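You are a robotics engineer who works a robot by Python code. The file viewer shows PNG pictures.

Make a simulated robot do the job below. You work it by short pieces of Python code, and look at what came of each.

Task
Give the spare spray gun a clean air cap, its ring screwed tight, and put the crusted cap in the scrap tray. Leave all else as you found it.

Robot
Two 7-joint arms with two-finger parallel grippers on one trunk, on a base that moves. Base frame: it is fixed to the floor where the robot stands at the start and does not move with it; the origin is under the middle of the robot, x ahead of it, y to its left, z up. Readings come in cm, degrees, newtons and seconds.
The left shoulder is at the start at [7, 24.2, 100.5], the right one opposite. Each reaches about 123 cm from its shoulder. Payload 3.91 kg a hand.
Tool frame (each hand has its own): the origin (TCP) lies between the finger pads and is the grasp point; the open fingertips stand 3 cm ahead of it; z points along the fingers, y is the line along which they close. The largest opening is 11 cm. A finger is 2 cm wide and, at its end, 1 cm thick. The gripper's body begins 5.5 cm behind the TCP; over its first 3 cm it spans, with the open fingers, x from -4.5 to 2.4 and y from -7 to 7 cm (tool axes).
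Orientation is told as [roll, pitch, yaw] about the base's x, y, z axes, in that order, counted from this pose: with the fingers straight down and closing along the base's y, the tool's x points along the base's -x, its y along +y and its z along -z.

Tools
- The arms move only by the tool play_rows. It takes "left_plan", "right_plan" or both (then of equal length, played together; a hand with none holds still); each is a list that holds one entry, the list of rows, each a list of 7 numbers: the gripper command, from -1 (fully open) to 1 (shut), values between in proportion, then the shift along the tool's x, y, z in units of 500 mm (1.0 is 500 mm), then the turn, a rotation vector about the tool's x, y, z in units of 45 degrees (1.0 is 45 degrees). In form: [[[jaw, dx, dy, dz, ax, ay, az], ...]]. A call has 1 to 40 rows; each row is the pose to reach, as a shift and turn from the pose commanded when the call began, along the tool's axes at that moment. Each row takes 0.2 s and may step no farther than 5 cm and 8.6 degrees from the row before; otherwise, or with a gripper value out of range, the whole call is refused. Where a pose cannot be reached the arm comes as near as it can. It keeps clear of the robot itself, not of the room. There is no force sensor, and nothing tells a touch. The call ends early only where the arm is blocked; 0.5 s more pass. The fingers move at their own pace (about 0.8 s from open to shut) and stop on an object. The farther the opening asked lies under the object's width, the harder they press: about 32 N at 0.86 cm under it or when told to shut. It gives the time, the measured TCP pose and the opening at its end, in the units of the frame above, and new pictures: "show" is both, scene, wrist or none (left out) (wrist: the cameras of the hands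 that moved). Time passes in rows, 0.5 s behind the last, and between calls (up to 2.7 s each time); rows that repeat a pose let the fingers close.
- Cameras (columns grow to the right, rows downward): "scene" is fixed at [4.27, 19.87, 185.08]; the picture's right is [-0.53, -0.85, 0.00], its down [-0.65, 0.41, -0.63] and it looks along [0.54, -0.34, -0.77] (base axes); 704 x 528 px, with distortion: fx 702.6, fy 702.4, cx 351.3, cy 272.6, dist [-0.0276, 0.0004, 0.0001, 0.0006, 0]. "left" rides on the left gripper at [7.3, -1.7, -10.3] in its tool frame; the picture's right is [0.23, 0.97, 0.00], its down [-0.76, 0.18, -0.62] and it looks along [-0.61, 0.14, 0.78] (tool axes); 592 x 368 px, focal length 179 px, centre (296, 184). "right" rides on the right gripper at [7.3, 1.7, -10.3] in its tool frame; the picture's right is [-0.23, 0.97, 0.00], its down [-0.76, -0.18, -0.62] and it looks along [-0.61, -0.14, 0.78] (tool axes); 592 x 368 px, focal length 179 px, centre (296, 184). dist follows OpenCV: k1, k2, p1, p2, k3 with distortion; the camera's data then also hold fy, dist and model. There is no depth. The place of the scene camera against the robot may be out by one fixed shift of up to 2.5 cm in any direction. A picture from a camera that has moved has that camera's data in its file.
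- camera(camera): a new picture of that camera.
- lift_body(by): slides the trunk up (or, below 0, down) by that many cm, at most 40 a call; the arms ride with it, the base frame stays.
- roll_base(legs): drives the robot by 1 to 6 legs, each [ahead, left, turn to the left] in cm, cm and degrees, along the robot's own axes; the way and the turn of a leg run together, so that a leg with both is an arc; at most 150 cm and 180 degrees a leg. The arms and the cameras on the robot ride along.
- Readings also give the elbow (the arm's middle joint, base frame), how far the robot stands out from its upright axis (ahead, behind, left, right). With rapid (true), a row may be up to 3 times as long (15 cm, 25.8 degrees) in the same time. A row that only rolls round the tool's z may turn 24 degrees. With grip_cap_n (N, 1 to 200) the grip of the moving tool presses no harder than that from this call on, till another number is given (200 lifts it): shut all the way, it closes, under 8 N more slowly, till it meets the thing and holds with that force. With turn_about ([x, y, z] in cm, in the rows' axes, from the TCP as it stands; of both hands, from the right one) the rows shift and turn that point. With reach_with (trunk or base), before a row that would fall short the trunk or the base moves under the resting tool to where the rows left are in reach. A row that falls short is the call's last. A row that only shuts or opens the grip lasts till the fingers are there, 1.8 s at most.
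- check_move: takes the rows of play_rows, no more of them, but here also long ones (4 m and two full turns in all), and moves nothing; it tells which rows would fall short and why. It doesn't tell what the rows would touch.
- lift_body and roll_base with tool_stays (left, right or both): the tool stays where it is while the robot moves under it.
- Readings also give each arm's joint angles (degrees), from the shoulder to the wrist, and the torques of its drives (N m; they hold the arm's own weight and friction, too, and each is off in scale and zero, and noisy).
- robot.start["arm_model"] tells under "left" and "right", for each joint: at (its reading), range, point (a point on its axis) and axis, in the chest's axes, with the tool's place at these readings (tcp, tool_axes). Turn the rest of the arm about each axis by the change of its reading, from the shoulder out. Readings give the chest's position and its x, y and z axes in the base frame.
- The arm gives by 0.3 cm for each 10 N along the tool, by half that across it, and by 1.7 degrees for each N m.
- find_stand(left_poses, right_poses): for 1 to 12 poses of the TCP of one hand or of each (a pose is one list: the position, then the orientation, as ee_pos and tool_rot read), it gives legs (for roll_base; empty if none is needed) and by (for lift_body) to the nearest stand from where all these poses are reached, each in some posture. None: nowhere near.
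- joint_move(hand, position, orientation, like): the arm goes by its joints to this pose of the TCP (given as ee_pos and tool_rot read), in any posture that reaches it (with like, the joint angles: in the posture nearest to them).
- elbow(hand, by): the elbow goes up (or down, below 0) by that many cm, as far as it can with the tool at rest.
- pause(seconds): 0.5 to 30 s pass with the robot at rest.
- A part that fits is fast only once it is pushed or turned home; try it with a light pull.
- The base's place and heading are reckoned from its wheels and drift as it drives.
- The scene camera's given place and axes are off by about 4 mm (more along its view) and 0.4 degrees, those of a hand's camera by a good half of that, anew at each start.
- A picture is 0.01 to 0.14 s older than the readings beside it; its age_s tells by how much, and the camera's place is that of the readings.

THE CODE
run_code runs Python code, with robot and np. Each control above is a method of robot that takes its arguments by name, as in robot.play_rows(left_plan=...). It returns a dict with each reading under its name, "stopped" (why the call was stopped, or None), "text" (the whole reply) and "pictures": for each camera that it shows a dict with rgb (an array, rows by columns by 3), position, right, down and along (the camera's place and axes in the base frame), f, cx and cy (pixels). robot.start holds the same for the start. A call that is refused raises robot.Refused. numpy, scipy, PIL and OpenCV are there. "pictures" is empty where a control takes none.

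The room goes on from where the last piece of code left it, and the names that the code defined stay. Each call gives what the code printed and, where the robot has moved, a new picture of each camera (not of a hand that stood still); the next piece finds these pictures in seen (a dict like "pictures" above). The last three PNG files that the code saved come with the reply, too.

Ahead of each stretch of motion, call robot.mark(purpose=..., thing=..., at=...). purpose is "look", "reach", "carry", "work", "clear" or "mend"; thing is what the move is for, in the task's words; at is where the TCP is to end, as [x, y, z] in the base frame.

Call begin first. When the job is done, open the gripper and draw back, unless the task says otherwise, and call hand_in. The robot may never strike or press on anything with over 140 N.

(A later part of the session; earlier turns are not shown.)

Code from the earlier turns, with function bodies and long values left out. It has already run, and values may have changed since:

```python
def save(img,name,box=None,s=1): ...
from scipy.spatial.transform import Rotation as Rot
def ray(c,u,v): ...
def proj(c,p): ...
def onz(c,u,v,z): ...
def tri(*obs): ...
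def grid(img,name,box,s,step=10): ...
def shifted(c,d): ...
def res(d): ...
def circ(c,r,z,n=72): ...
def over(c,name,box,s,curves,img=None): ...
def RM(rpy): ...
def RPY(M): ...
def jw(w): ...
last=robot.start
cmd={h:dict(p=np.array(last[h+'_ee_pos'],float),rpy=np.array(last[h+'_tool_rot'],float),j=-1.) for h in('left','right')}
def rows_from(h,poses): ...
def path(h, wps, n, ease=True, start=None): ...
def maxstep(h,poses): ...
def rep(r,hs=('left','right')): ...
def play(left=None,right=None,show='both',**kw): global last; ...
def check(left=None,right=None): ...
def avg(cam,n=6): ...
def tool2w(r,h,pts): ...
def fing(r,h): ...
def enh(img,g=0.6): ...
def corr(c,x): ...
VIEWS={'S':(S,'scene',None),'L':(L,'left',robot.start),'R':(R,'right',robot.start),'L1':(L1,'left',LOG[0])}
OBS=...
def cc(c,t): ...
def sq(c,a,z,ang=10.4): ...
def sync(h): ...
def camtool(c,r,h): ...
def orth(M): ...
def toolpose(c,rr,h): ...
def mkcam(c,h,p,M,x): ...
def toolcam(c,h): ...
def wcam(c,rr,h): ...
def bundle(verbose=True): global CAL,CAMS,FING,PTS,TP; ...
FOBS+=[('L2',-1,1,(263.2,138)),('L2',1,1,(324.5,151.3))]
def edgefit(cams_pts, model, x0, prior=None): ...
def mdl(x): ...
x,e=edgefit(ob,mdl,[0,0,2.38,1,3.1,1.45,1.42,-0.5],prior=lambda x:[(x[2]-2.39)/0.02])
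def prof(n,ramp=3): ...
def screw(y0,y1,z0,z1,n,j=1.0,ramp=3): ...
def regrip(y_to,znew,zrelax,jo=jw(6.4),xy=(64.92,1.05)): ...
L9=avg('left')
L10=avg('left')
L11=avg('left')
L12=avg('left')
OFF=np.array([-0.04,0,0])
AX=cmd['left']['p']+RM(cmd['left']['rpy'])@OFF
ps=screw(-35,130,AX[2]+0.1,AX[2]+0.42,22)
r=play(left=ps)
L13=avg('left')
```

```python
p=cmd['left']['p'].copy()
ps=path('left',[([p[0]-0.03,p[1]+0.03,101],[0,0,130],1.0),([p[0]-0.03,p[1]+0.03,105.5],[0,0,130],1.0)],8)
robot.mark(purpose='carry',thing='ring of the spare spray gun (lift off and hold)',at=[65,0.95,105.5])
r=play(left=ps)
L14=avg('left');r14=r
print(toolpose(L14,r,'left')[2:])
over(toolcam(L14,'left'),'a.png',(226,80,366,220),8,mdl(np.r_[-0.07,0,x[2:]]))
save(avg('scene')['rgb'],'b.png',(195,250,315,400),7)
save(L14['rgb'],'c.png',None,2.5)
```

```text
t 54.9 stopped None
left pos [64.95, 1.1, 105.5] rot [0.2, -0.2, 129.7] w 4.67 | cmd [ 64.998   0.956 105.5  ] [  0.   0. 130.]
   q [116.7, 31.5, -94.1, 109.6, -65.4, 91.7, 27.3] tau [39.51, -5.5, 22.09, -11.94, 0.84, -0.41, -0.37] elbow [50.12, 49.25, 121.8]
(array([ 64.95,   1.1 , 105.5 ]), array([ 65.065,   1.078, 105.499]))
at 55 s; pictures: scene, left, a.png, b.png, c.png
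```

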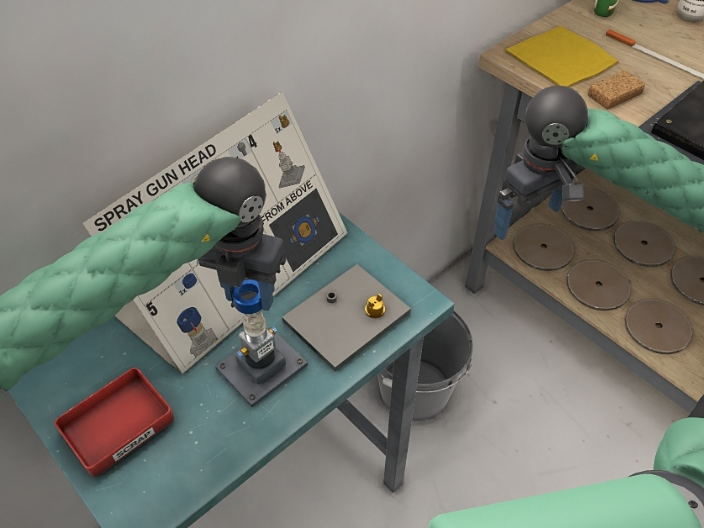

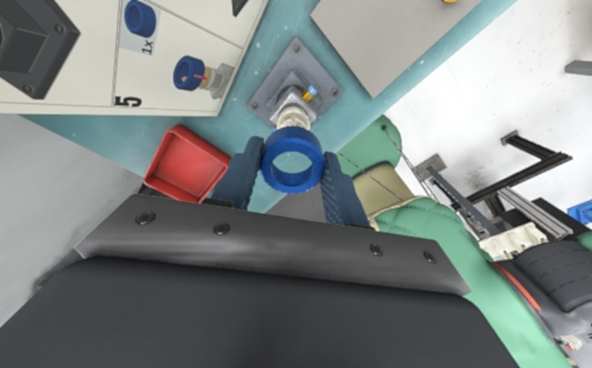

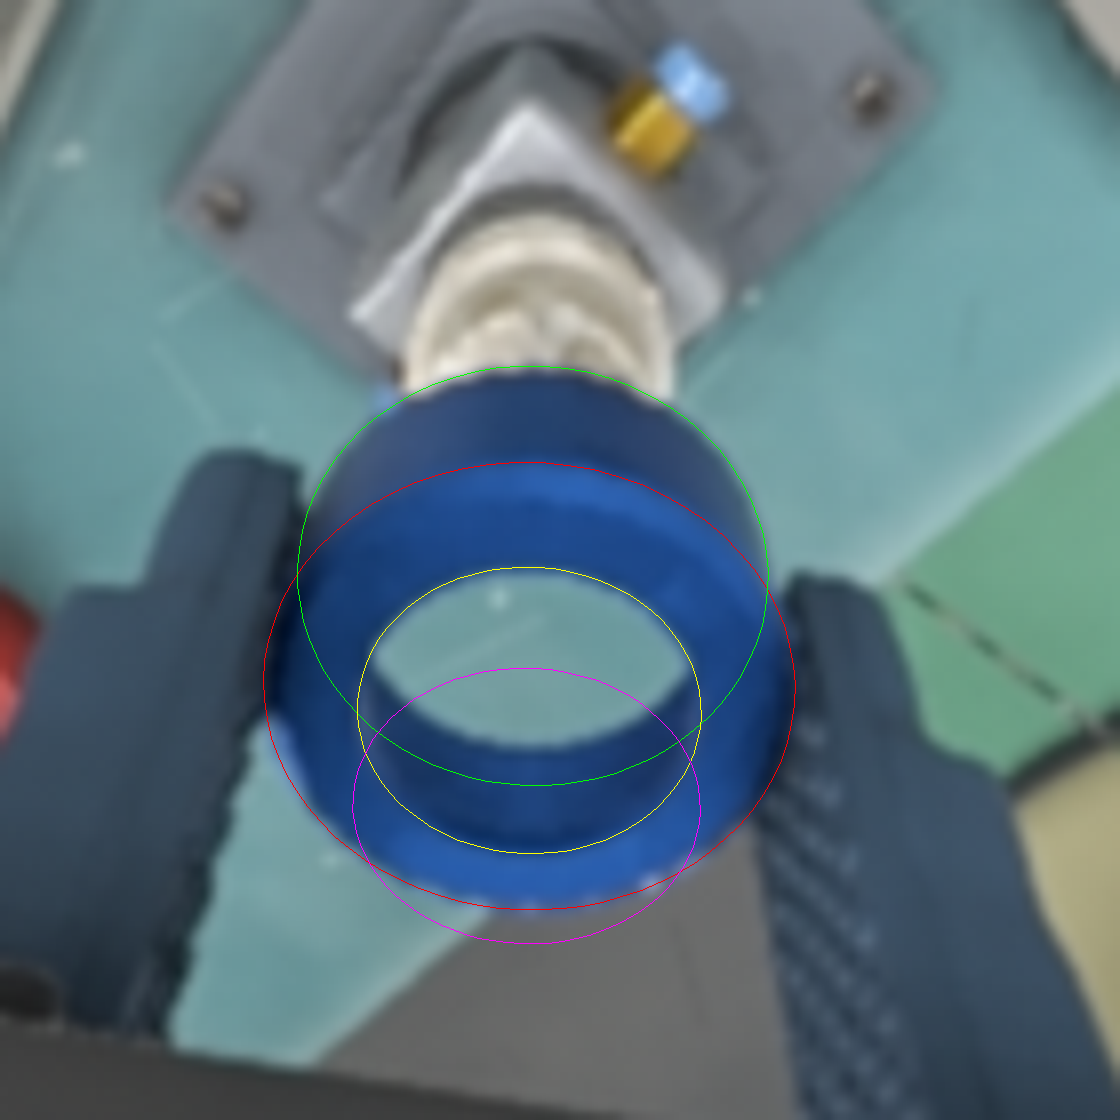

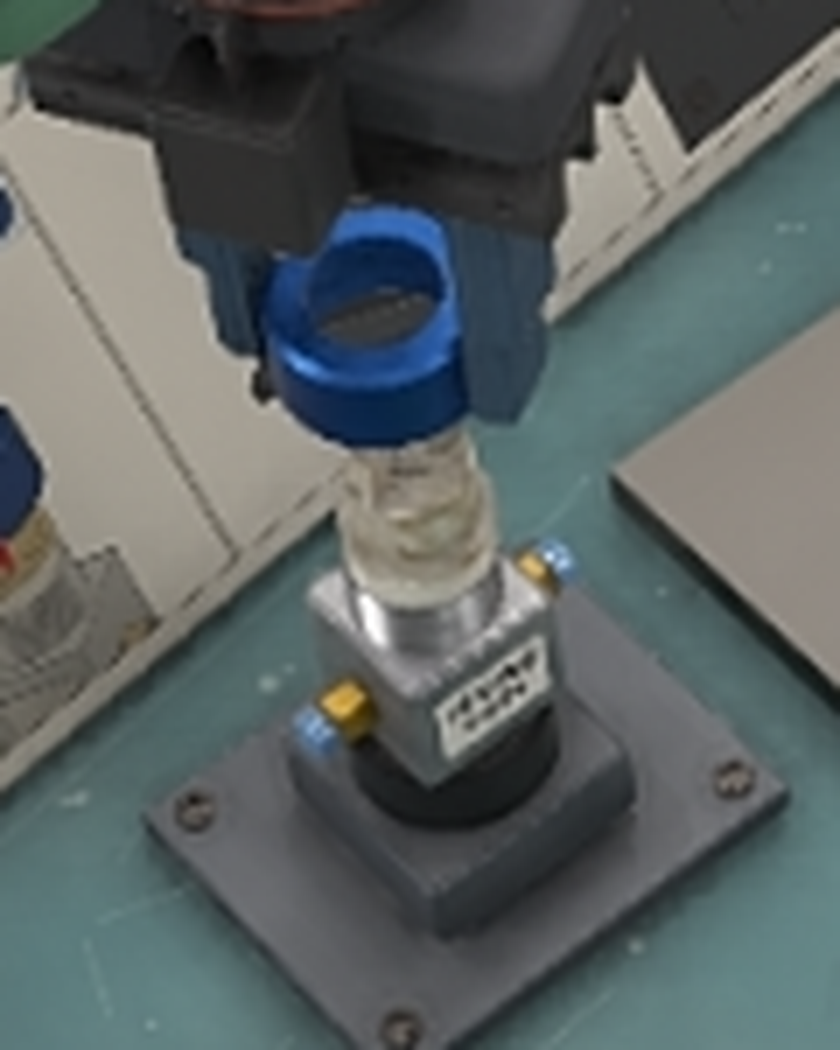

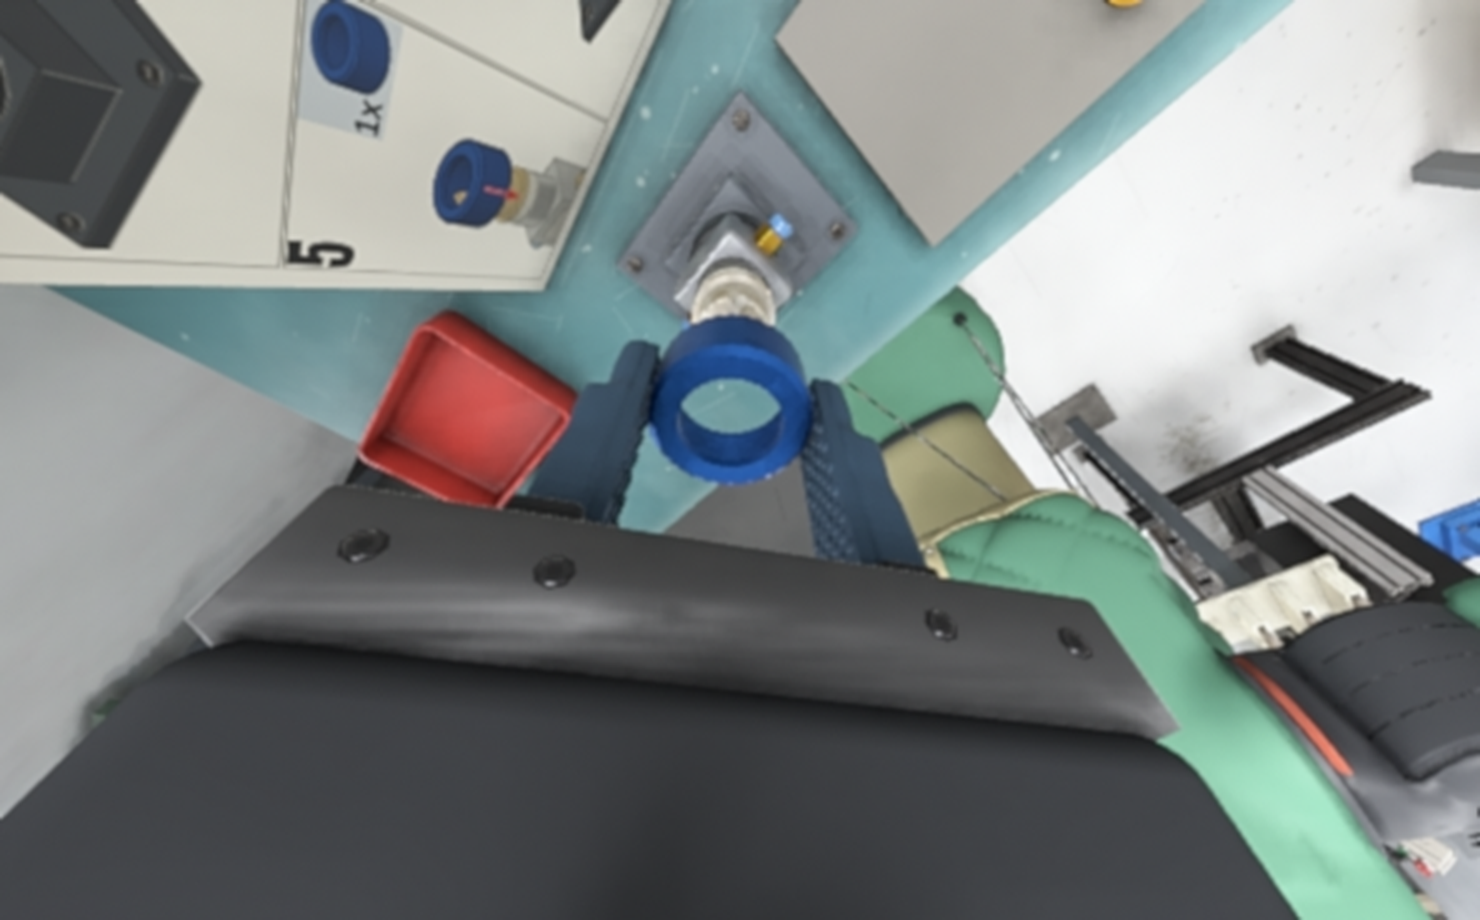

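```python
cmd['left']['p']=toolpose(L14,r14,'left')[0]
rr=last
cmd['right']['p']=(np.array(rr['right_ee_pos'])+np.array(robot.start['right_ee_pos']))/2;cmd['right']['rpy']=np.array([0,0.05,0.])
print(rr['right_ee_pos'],rr['right_tool_rot'])
G=np.array([64.92,1.04])
pl=path('left',[([61,20,109.5],[0,0,197],1.0),([55,41,112],[0,0,265],1.0)],22)
pr=path('right',[([60.5,-25,105.5],[0,0,5],jw(8.5)),([*G,105.8],[0,0,10.4],jw(6))],22)
print(maxstep('left',pl),maxstep('right',pr));check(left=pl,right=pr)
robot.mark(purpose='reach',thing='crusted cap (left hand holds the ring aside)',at=[64.92,1.04,105.8])
r=play(left=pl,right=pr)
R1=avg('right');rR1=r;S3=avg('scene')
print(toolpose(R1,r,'right')[2:])
grid(R1['rgb'],'a.png',(240,60,360,180),9)
grid(S3['rgb'],'b.png',(215,295,295,385),12)
grid(R1['rgb'],'c.png',(120,0,470,210),4,20)
```

```text
[57.13, -47.05, 102.21] [0.1, 0.1, 0.0]
(np.float64(2.376870645081502), np.float64(7.663881143073011)) (np.float64(2.804866675771416), np.float64(0.5918205915137724))
every row is in reach
t 60.5 stopped None
left pos [55.04, 41.03, 111.75] rot [-0.3, 0.0, -95.4] w 4.67 | cmd [ 55.  41. 112.] [  0.   0. 265.]
   q [140.5, 71.8, -110.0, 120.0, -62.6, 106.7, 134.1] tau [19.88, -27.64, 19.91, -12.69, 0.81, -0.31, -0.3] elbow [20.78, 74.47, 115.17]
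right pos [64.91, 1.2, 105.75] rot [-0.2, 0.2, 10.1] w 5.99 | cmd [ 64.92   1.04 105.8 ] [ 0.   0.  10.4]
   q [105.9, 28.8, -80.9, 108.4, -71.4, 101.0, -107.6] tau [45.95, 0.15, 20.02, -7.37, -0.09, 0.41, -0.07] elbow [54.08, -47.09, 114.8]
(array([ 64.91,   1.2 , 105.75]), array([ 64.702,   1.116, 105.755]))
at 61 s; pictures: scene, right, left, a.png, b.png, c.png
```

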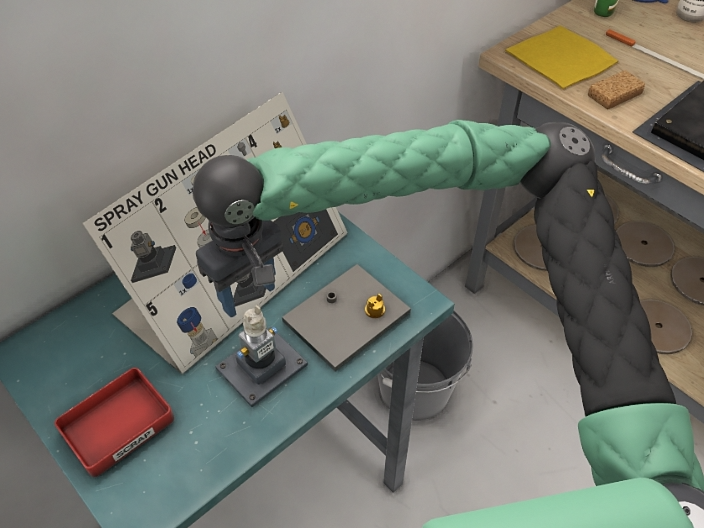

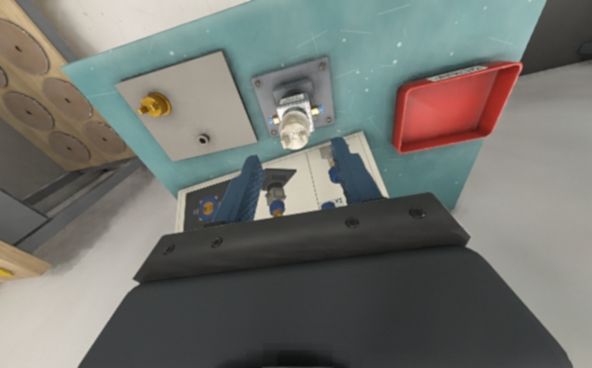

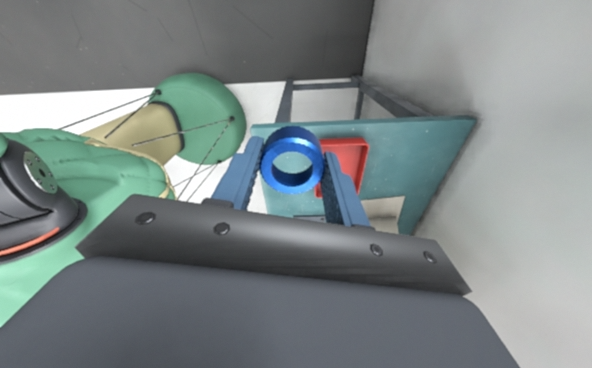

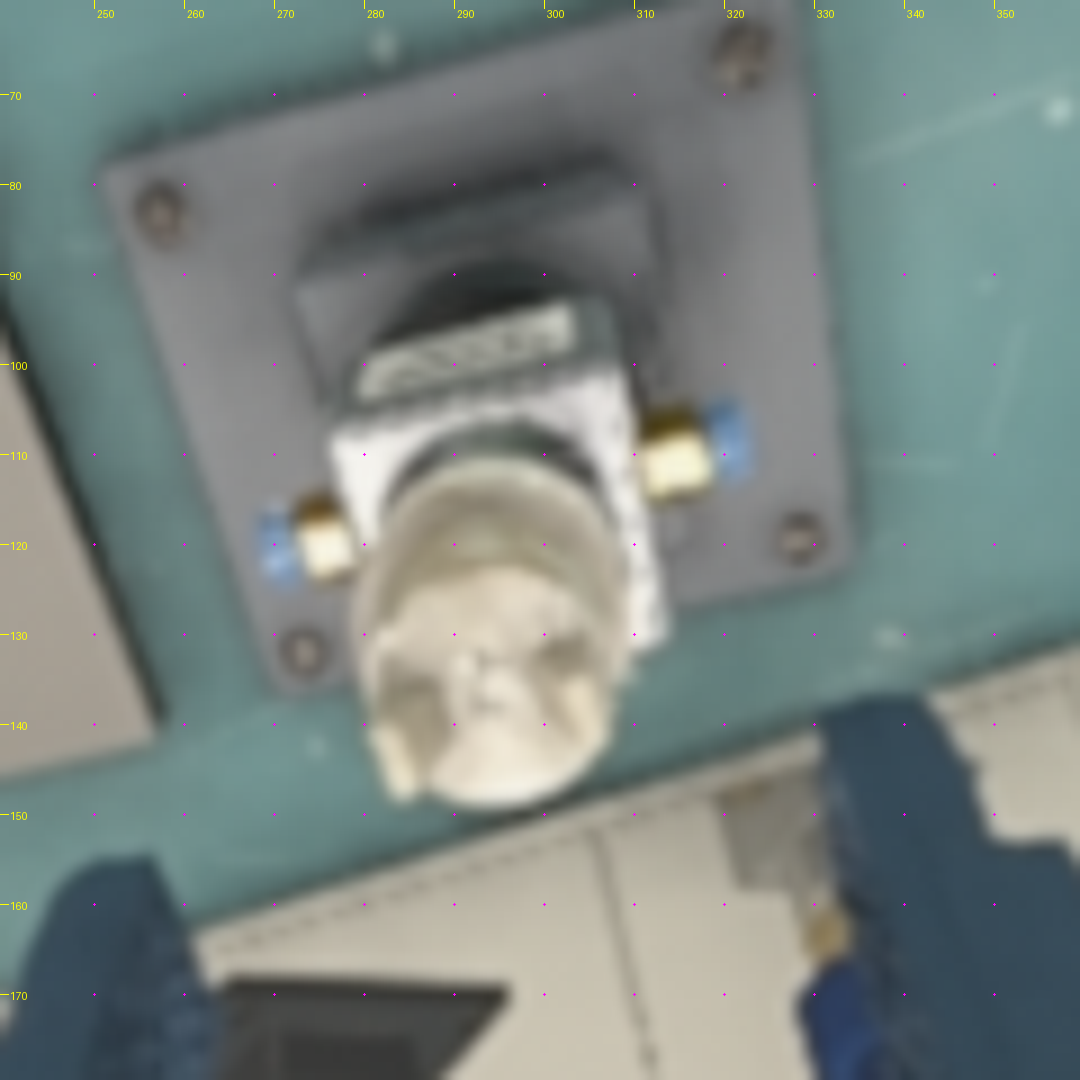

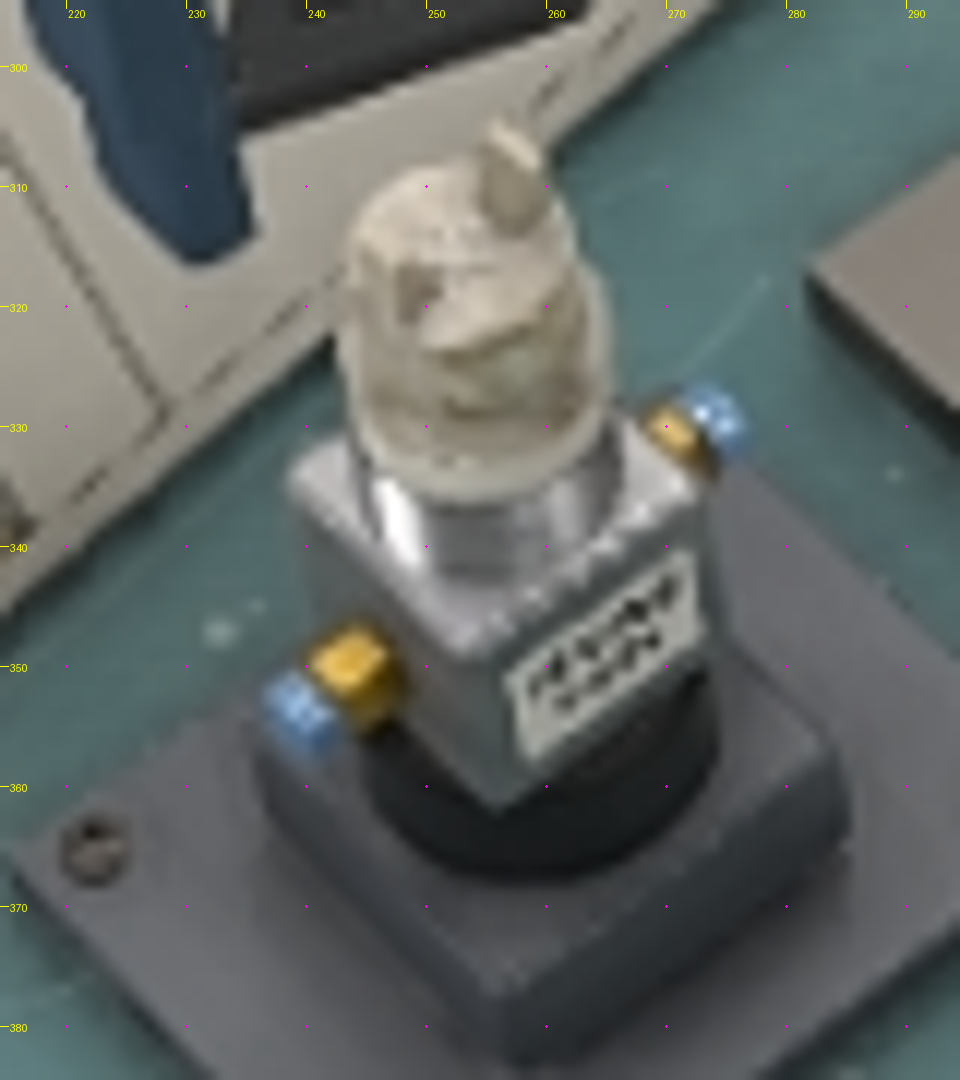

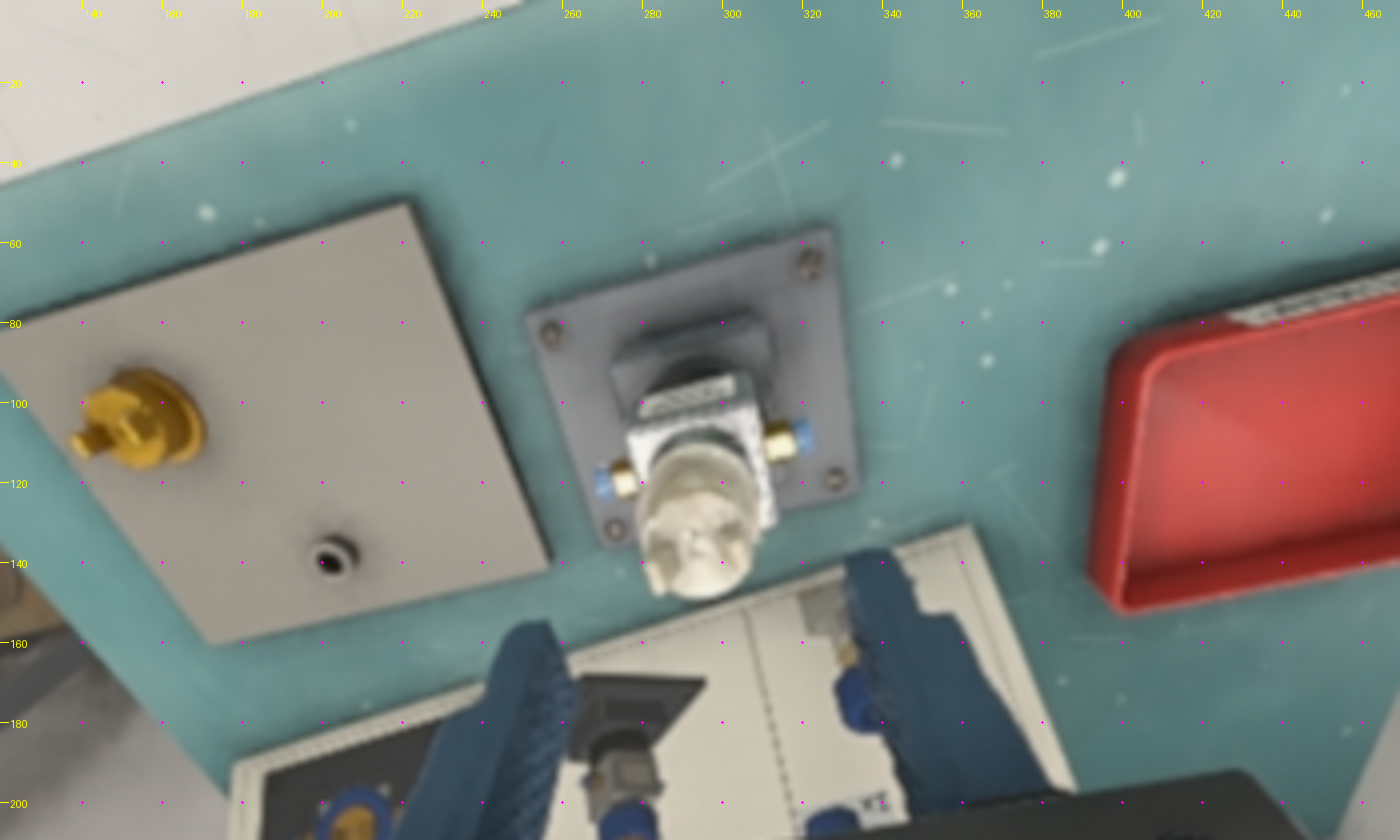

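```python
VIEWS['R1']=(R1,'right',rR1)
for n,uv in dict(sFL=(328.4,119.3),sNR=(257.4,83.2),sNL=(322,65.5),sFR=(273.3,132),d1=(171.2,52.5),d2=(282,64.4),d3=(207.2,30.5),d4=(343.7,39.3),d6=(274.6,142.4) and None,matfarL=(256.5,141.7),matfarR=(172,161),matnearL=(221,49.7),tube=(201.8,140),boardL=(362.5,130.5)).items():
    if uv: OBS[n]['R1']=uv
FOBS+=[('R1',-1,1,(256.6,154.8)),('R1',1,1,(330.4,138.8))]
bundle()
G=((PTS['sFL']+PTS['sFR']+PTS['sNL']+PTS['sNR'])/4)[:2]
cv=[circ(G,1.72,96.25),circ(G,1.72,96.55),circ(G,1.42,98.5),circ(G,1.65,95.6),circ(G,1.7,94.0)]
over(CAMS['R1'],'a.png',(265,95,325,155),16,cv)
over(cc(S3,'scene'),'b.png',(230,295,280,350),18,cv)
C=PTS['caphole'][:2];zm=PTS['matfarL'][2]
cv=[circ(C,1.72,zm),circ(C,1.72,zm+.3),circ(C,1.42,zm+2.3)]
over(CAMS['R1'],'c.png',(125,80,185,130),18,cv)
```

```text
cost 197.49528972145737 295
{'scene': array([-1.335,  1.025, -0.915,  0.024,  0.05 ,  0.082]), 'left': array([ 0.244, -0.035,  0.617,  0.104,  0.149, -0.008]), 'right': array([ 0.081, -0.014, -0.155,  0.103,  0.021,  0.112])}
finger [0.896 0.203 2.934] screws [ 2.238 -6.426  2.542  4.626]
matfarL [71.245 -6.377 85.29 ]
matfarR [ 74.496 -24.136  85.283]
matnearR [ 60.763 -26.541  85.275]
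matnearL [57.528 -8.849 85.279]
tube [ 69.946 -15.789  86.513]
caphole [ 63.82  -20.943  87.569]
sFL [67.944  6.664 85.024]
sFR [69.728 -3.161 85.042]
sNL [60.056  5.242 85.035]
sNR [61.866 -4.602 85.032]
d1 [ 57.434 -16.65   83.948]
d2 [59.719 -0.665 83.947]
d3 [ 55.321 -10.542  83.944]
d4 [61.209 10.763 83.944]
d5 [70.998  3.391 83.945]
d6 [73.168  0.857 83.946]
boardL [70.467 13.057 84.472]
L tool [75.046  0.275 99.895] [ 0.088 -0.02   0.017] ee- [-0.006  0.015  0.015] cam- [0.002 0.006 0.02 ]
R tool [ 57.16  -46.923 102.276] [-0.06   0.077 -0.055] ee- [-0.    -0.027 -0.006] cam- [-0.019  0.014  0.021]
L1 tool [ 64.638   0.859 104.782] [ -0.008   0.065 -44.944] ee- [ 0.012 -0.019 -0.042] cam- [-0.043 -0.041  0.058]
L2 tool [64.784  1.177 97.976] [  0.128  -0.023 -44.974] ee- [-0.054  0.023  0.024] cam- [ 0.139  0.058 -0.045]
L3 tool [64.953  0.863 98.031] [  0.118  -0.097 114.738] ee- [ 0.027 -0.063  0.049] cam- [-0.015  0.067 -0.008]
L4 tool [64.932  1.225 98.129] [  0.171  -0.145 -93.081] ee- [-0.022 -0.045 -0.029] cam- [0.025 0.026 0.038]
R1 tool [ 64.828   1.161 105.804] [-0.09  0.25 10.07] ee- [ 0.082  0.039 -0.054] cam- [-0.126 -0.045 -0.049]
{('d4', 'R1'): [13.2, 31.9], ('f', 'L1', 1, -1): [-0.1, -0.9]}
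stand centre [64.899  1.036 85.033]
at 61 s; pictures: a.png, b.png, c.png
```

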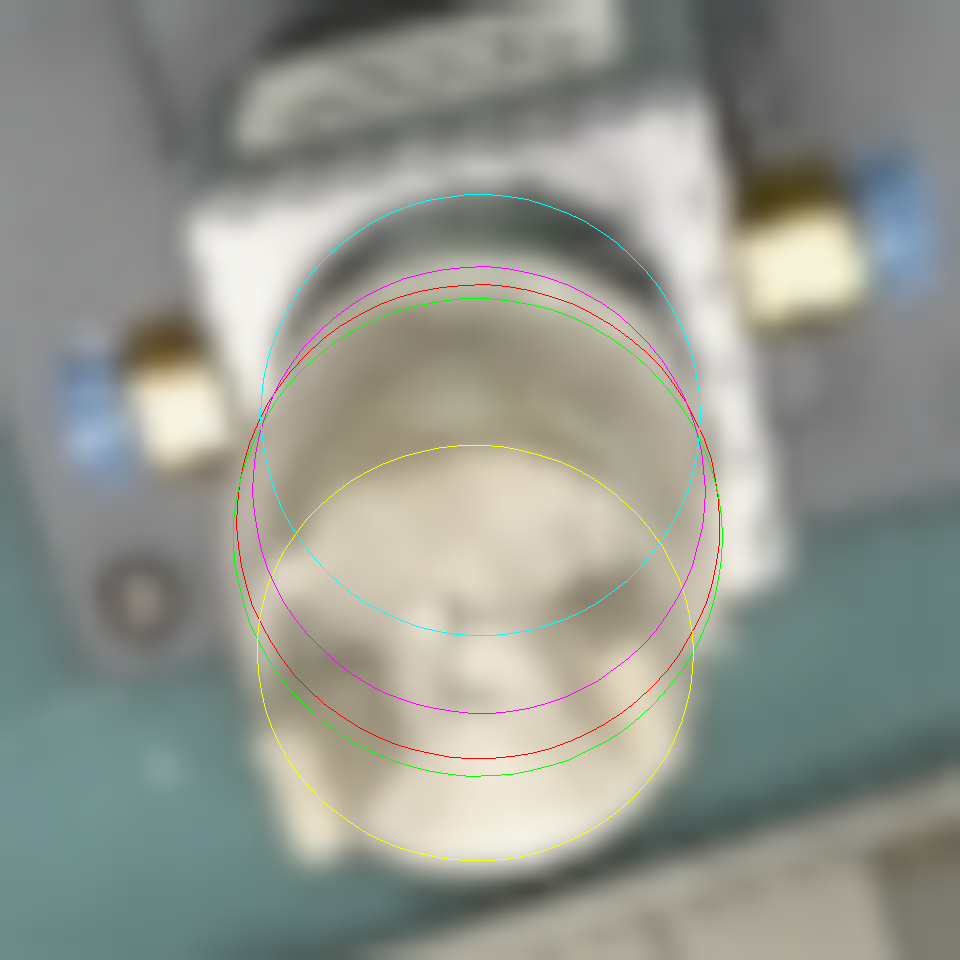

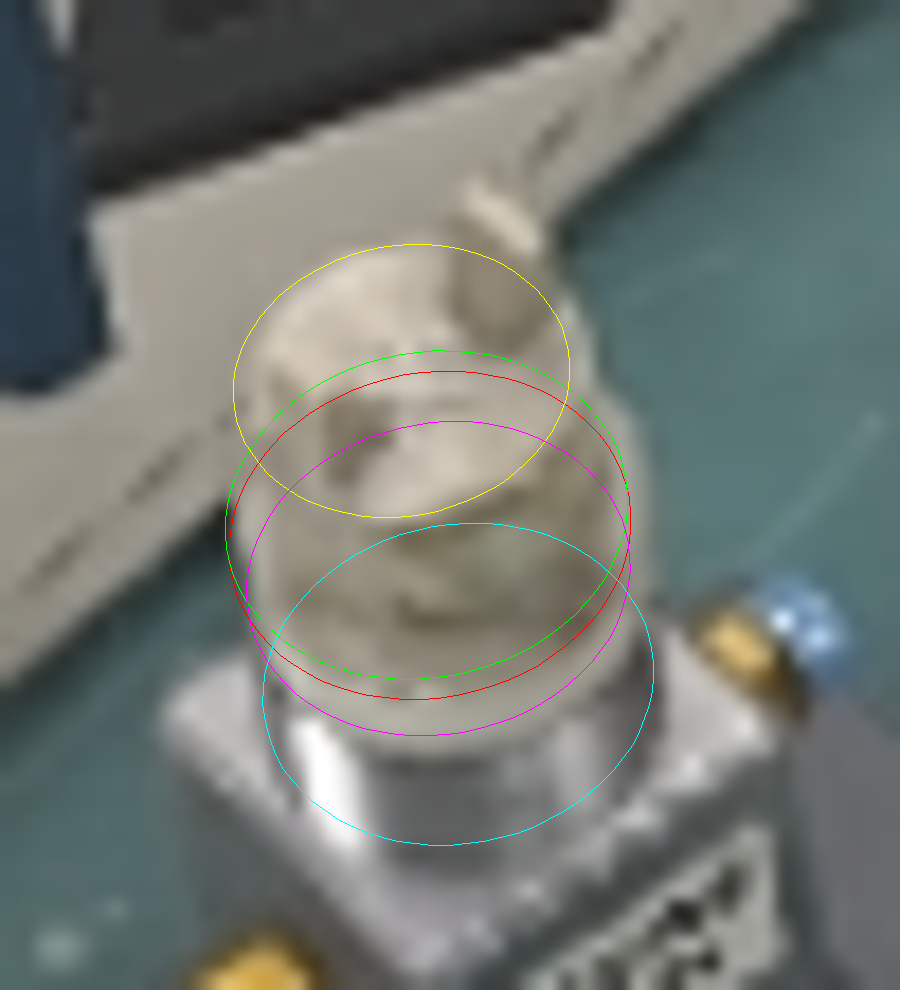

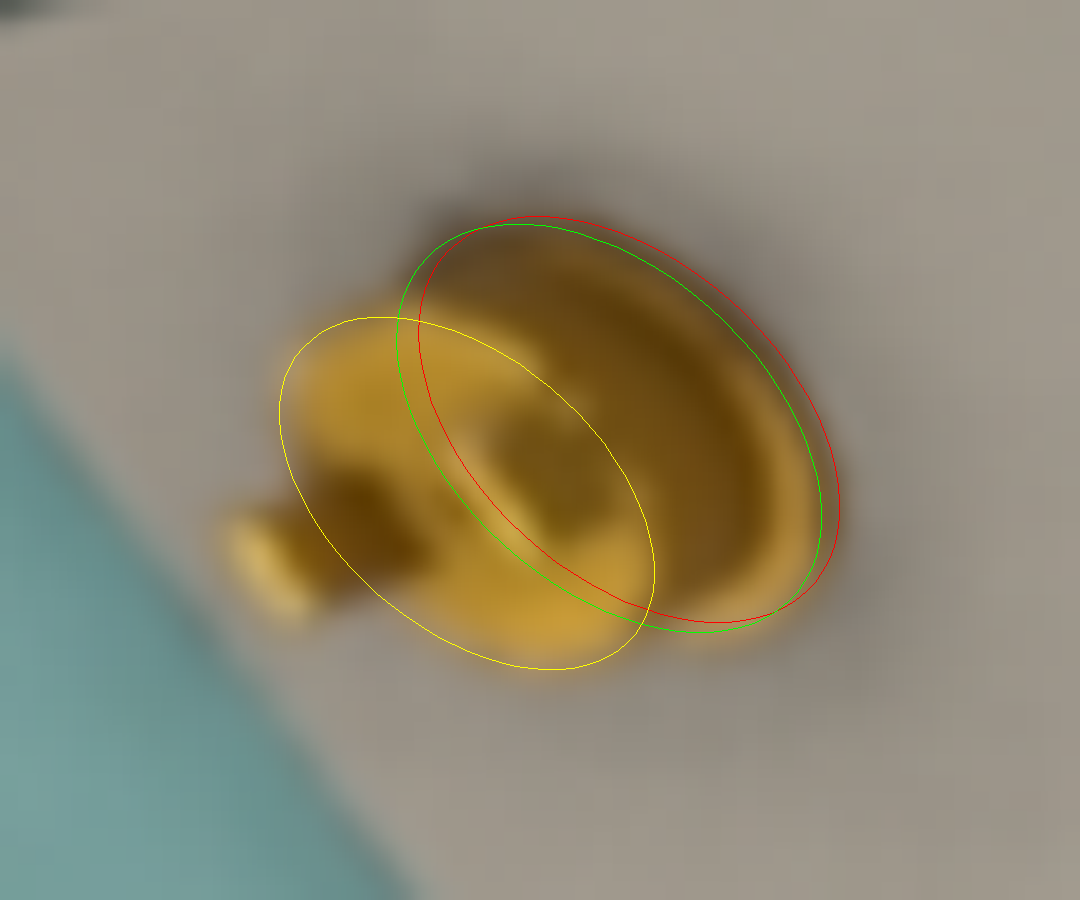

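```python
OBS['d4']['R1']=(357,71.7)
bundle(False)
print(CAL,TP['R1'][0],RPY(TP['R1'][1]))
G=np.array([64.92,1.04])
cmd['right']['p']=TP['R1'][0].copy();cmd['right']['rpy']=np.array([-0.05,0.15,10.15])
ps=path('right',[([*G,102.5],[0,0,10.4],jw(5.0)),([*G,99.85],[0,0,10.4],jw(4.2))],6)
ps+=[(ps[-1][0],ps[-1][1],1.0)]
robot.mark(purpose='reach',thing='crusted cap',at=[64.92,1.04,99.85])
r=play(right=ps)
R2=avg('right');rR2=r
print(toolpose(R2,r,'right')[2:])
def capm(x): return [circ(x[:2],1.72,x[2]),circ(x[:2],1.72,x[2]-.3),circ(x[:2],1.42,x[2]-2.3)]
over(toolcam(R2,'right'),'a.png',(236,100,356,210),9,capm([0,0,3.6]))
grid(R2['rgb'],'c.png',(120,0,470,210),4,20)
```

```text
{'scene': array([-1.333,  0.96 , -0.988, -0.007,  0.056,  0.113]), 'left': array([ 0.251, -0.034,  0.612,  0.109,  0.121,  0.017]), 'right': array([ 0.078, -0.012, -0.158,  0.119,  0.029,  0.086])} [ 64.816   1.157 105.784] [-0.102  0.254 10.096]
t 63.0 stopped None
right pos [64.99, 1.05, 100.08] rot [-0.3, -0.2, 10.8] w 2.83 | cmd [64.92  1.04 99.85] [ 0.   0.  10.4]
   q [102.9, 29.6, -83.5, 111.1, -75.5, 97.7, -107.5] tau [45.74, 1.28, 20.49, -6.73, -0.11, 0.46, -0.04] elbow [54.51, -47.89, 112.05]
(array([ 64.99,   1.05, 100.08]), array([64.895,  1.056, 99.938]))
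at 63 s; pictures: scene, right, a.png, c.png
```

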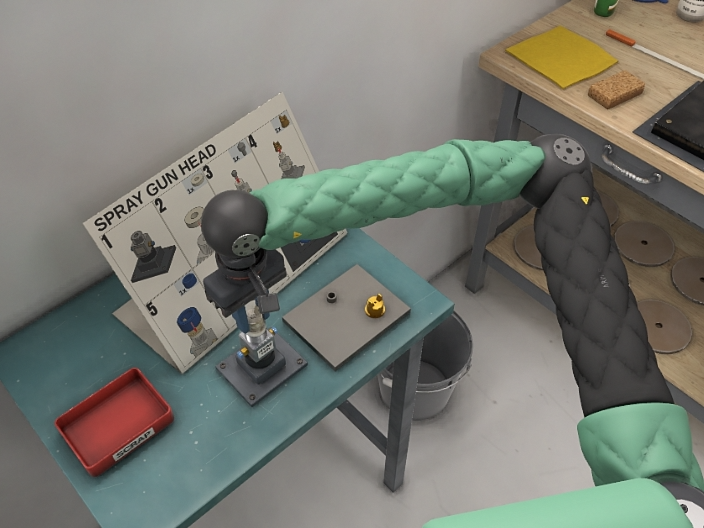

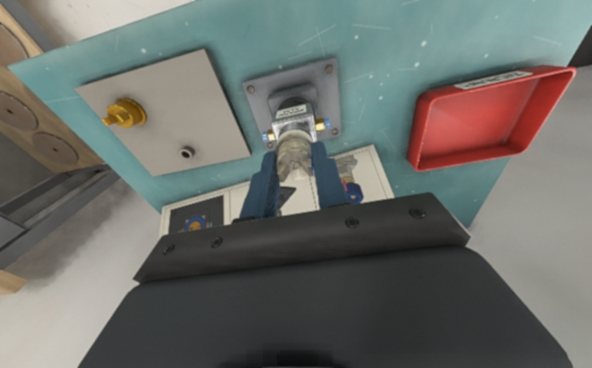

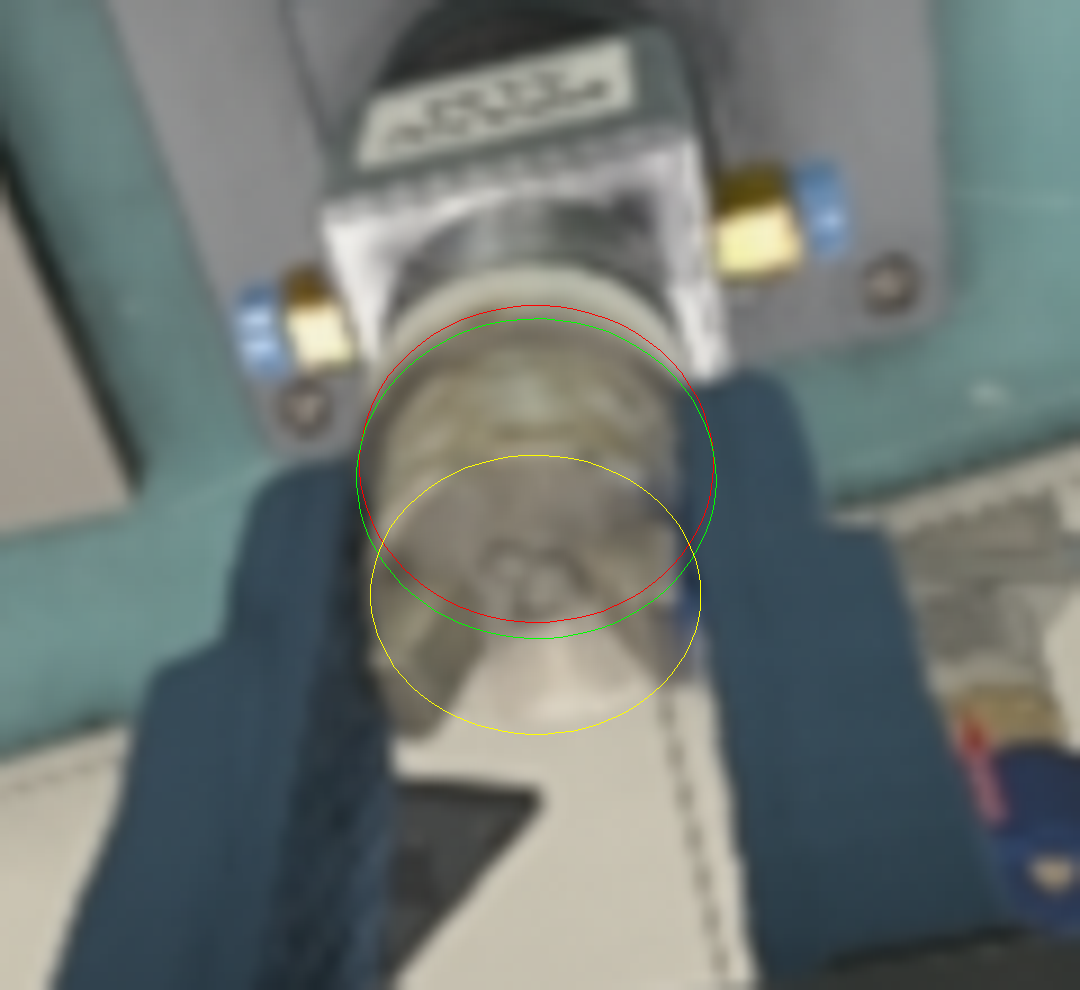

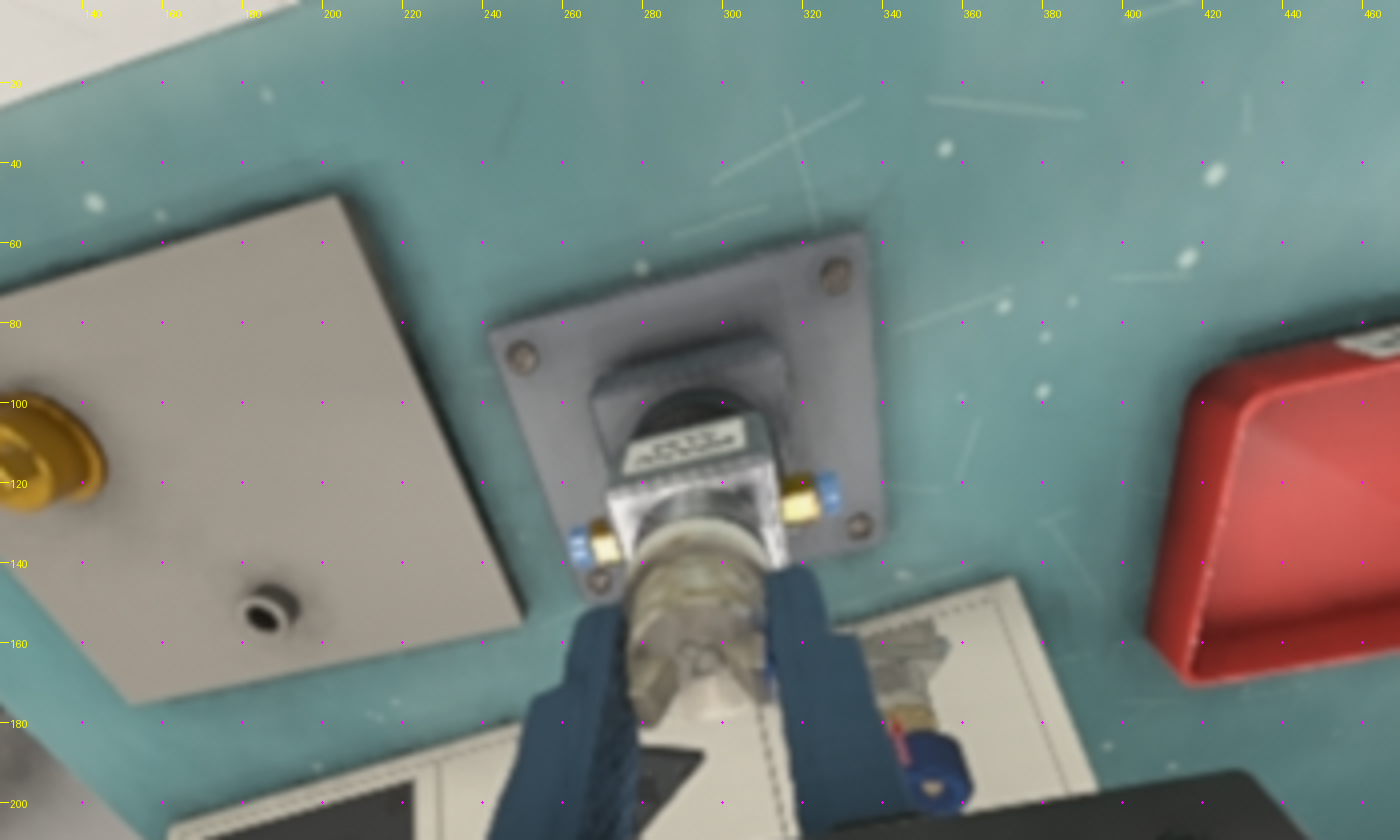

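```python
VIEWS['R2']=(R2,'right',rR2)
for n,uv in dict(sFL=(334.6,131),sNR=(250,88.7),sNL=(328.2,68.4),sFR=(269.2,144.8),d1=(143,50),d2=(279.8,66.2),d3=(186,23.2),d4=(370.6,76),matfarL=(250,155.3),matfarR=(152,175.7),matnearL=(203.7,47.7),tube=(185,153.3),boardL=(373.3,143.5)).items(): OBS[n]['R2']=uv
p=cmd['right']['p']
ps=path('right',[([p[0],p[1],101.5],[0,0,10.4],1.0),([p[0],p[1],105.0],[0,0,10.4],1.0)],8)
robot.mark(purpose='carry',thing='crusted cap',at=[64.92,1.04,105])
r=play(right=ps)
R3=avg('right');rR3=r;S4=avg('scene')
print(toolpose(R3,r,'right')[2:])
grid(R3['rgb'],'a.png',(240,70,360,190),9)
grid(S4['rgb'],'b.png',(215,275,295,365),12)
```

```text
t 65.1 stopped None
right pos [65.0, 1.14, 105.07] rot [-0.3, -0.2, 10.8] w 2.83 | cmd [ 64.92   1.04 105.  ] [ 0.   0.  10.4]
   q [106.0, 28.9, -81.5, 108.6, -72.0, 100.4, -108.2] tau [47.61, 0.21, 20.58, -7.46, 0.0, 0.5, -0.12] elbow [54.11, -47.2, 114.36]
(array([ 65.  ,   1.14, 105.07]), array([ 65.021,   1.29 , 104.938]))
at 65 s; pictures: scene, right, a.png, b.png
```

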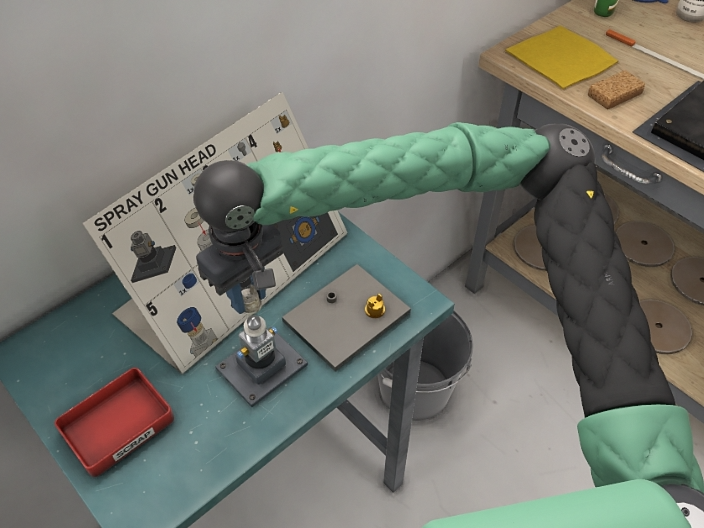

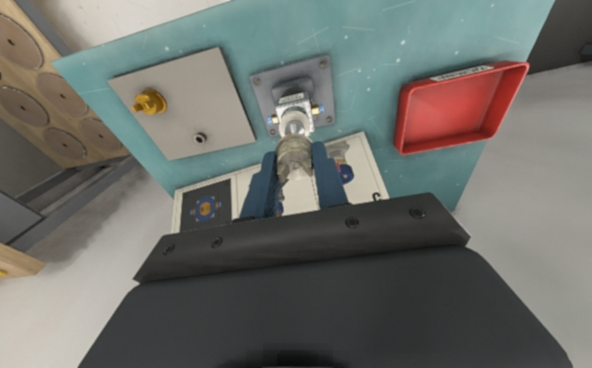

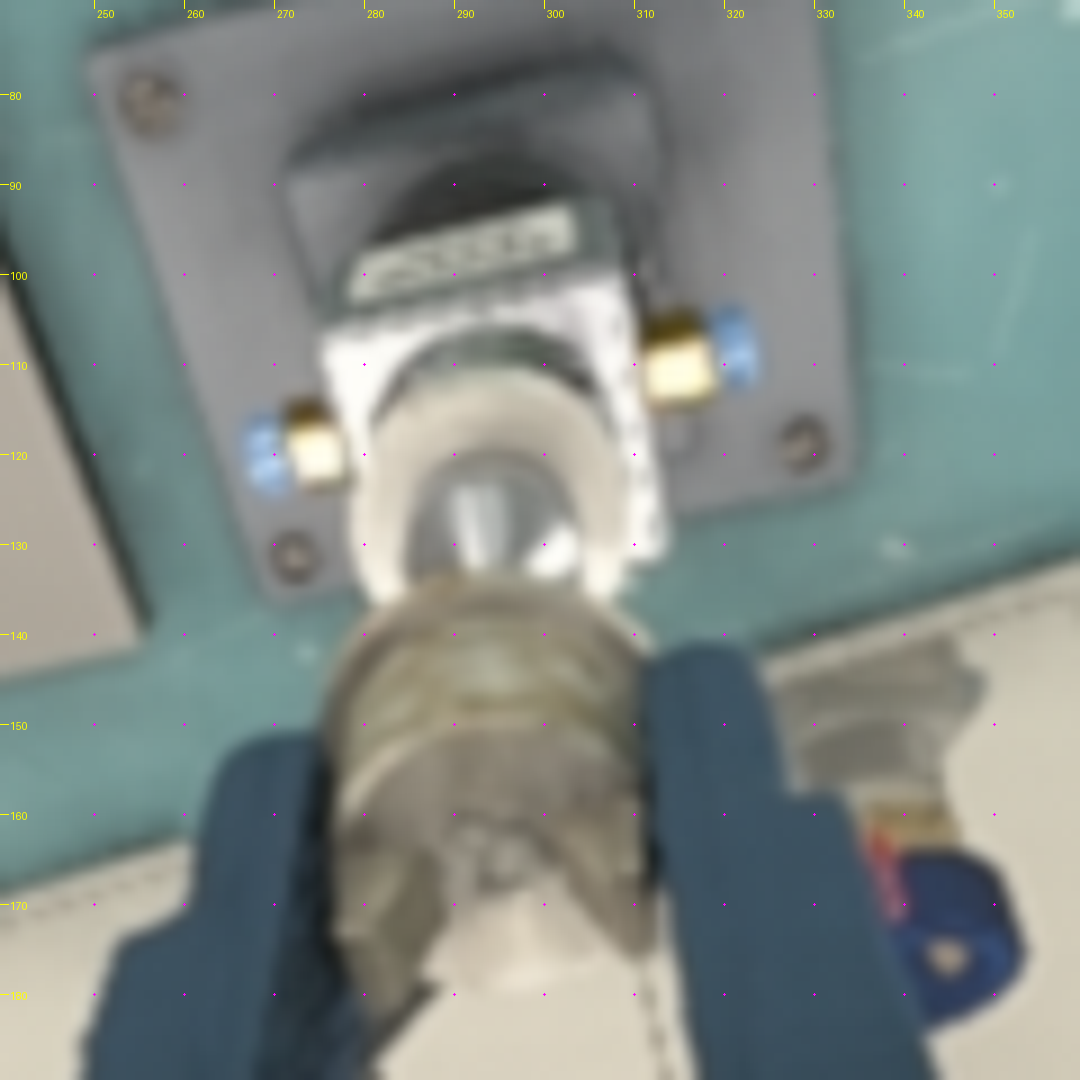

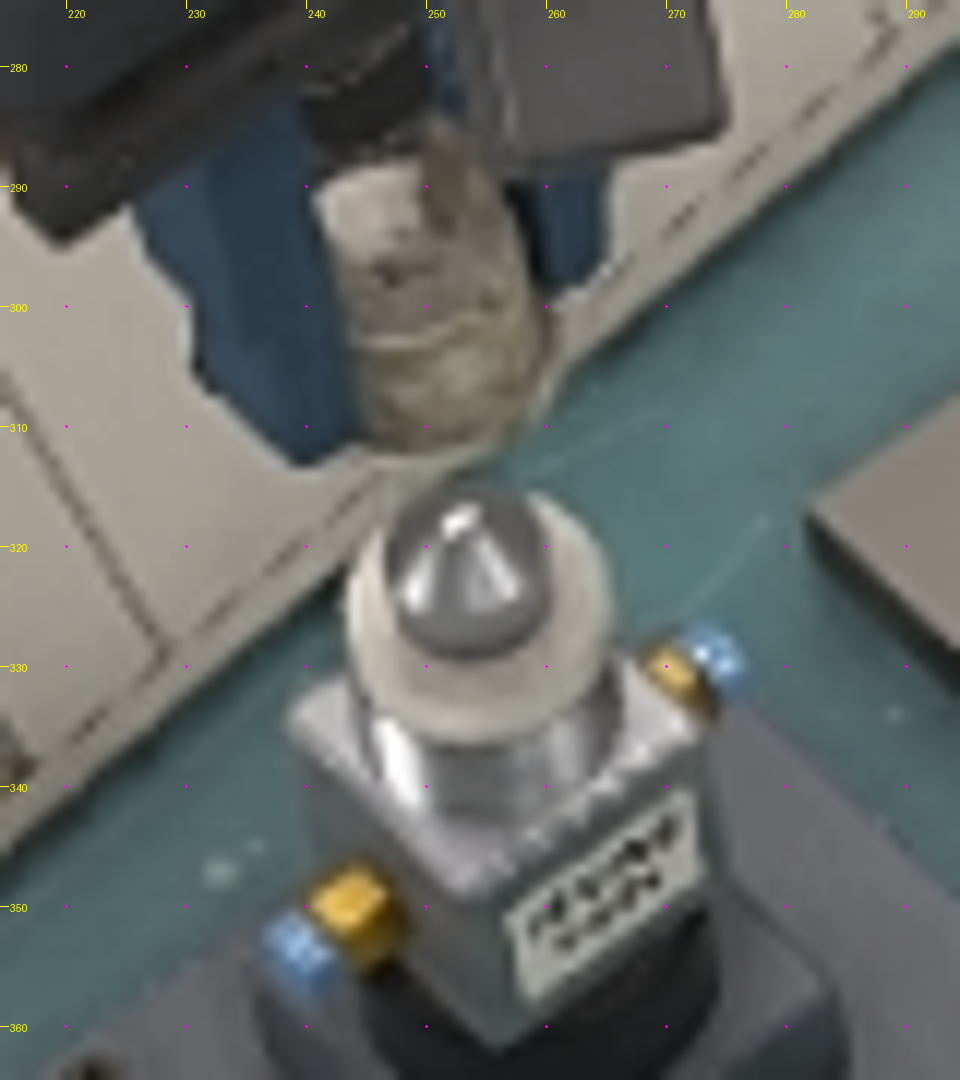

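```python
VIEWS['R3']=(R3,'right',rR3)
for n,uv in dict(sFL=(328.8,119),sNR=(256.2,81.2),sFR=(272.2,131.4)).items(): OBS[n]['R3']=uv
bundle(False)
for v in('R2','R3'):print(v,TP[v][0],RPY(TP[v][1]))
def rect(c,a,b,z,ang):
    M=Rot.from_euler('z',ang,degrees=True).as_matrix()[:2,:2]
    q=np.array([[a,b],[a,-b],[-a,-b],[-a,b],[a,b]])@M.T+c
    return np.c_[q,np.full(5,z)]
Sc=cc(S4,'scene')
print(tri((CAMS['R2'],418,169.5),(Sc,135,368.5),(wcam(L14,r14,'left'),178,128)))
print(tri((CAMS['R2'],430,99),(Sc,172.5,413)))
print(tri((CAMS['R2'],574,69),(Sc,93,471)))
print(tri((CAMS['R2'],523,152),(Sc,56,421)))
T=np.array([66.9,25.3])
cv=[rect(T,6,7.8,87.0,10.4),rect(T,5.5,7.3,84.2,10.4),np.array([[66.3,23.5,84.2]])]
over(CAMS['R2'],'a.png',(390,40,592,200),5,cv)
over(Sc,'b.png',(40,350,190,490),6,cv)
```

```text
R2 [64.942  1.095 99.994] [-0.216 -0.221 10.677]
R3 [ 65.004   1.195 105.013] [-0.233 -0.266 10.712]
(array([73.452, 19.138, 87.145]), [0.55, 0.22, 0.75])
(array([63.353, 17.42 , 86.783]), [0.26, 0.26])
(array([60.653, 31.257, 87.265]), [0.41, 0.41])
(array([70.995, 33.204, 87.572]), [0.07, 0.07])
at 65 s; pictures: a.png, b.png
```

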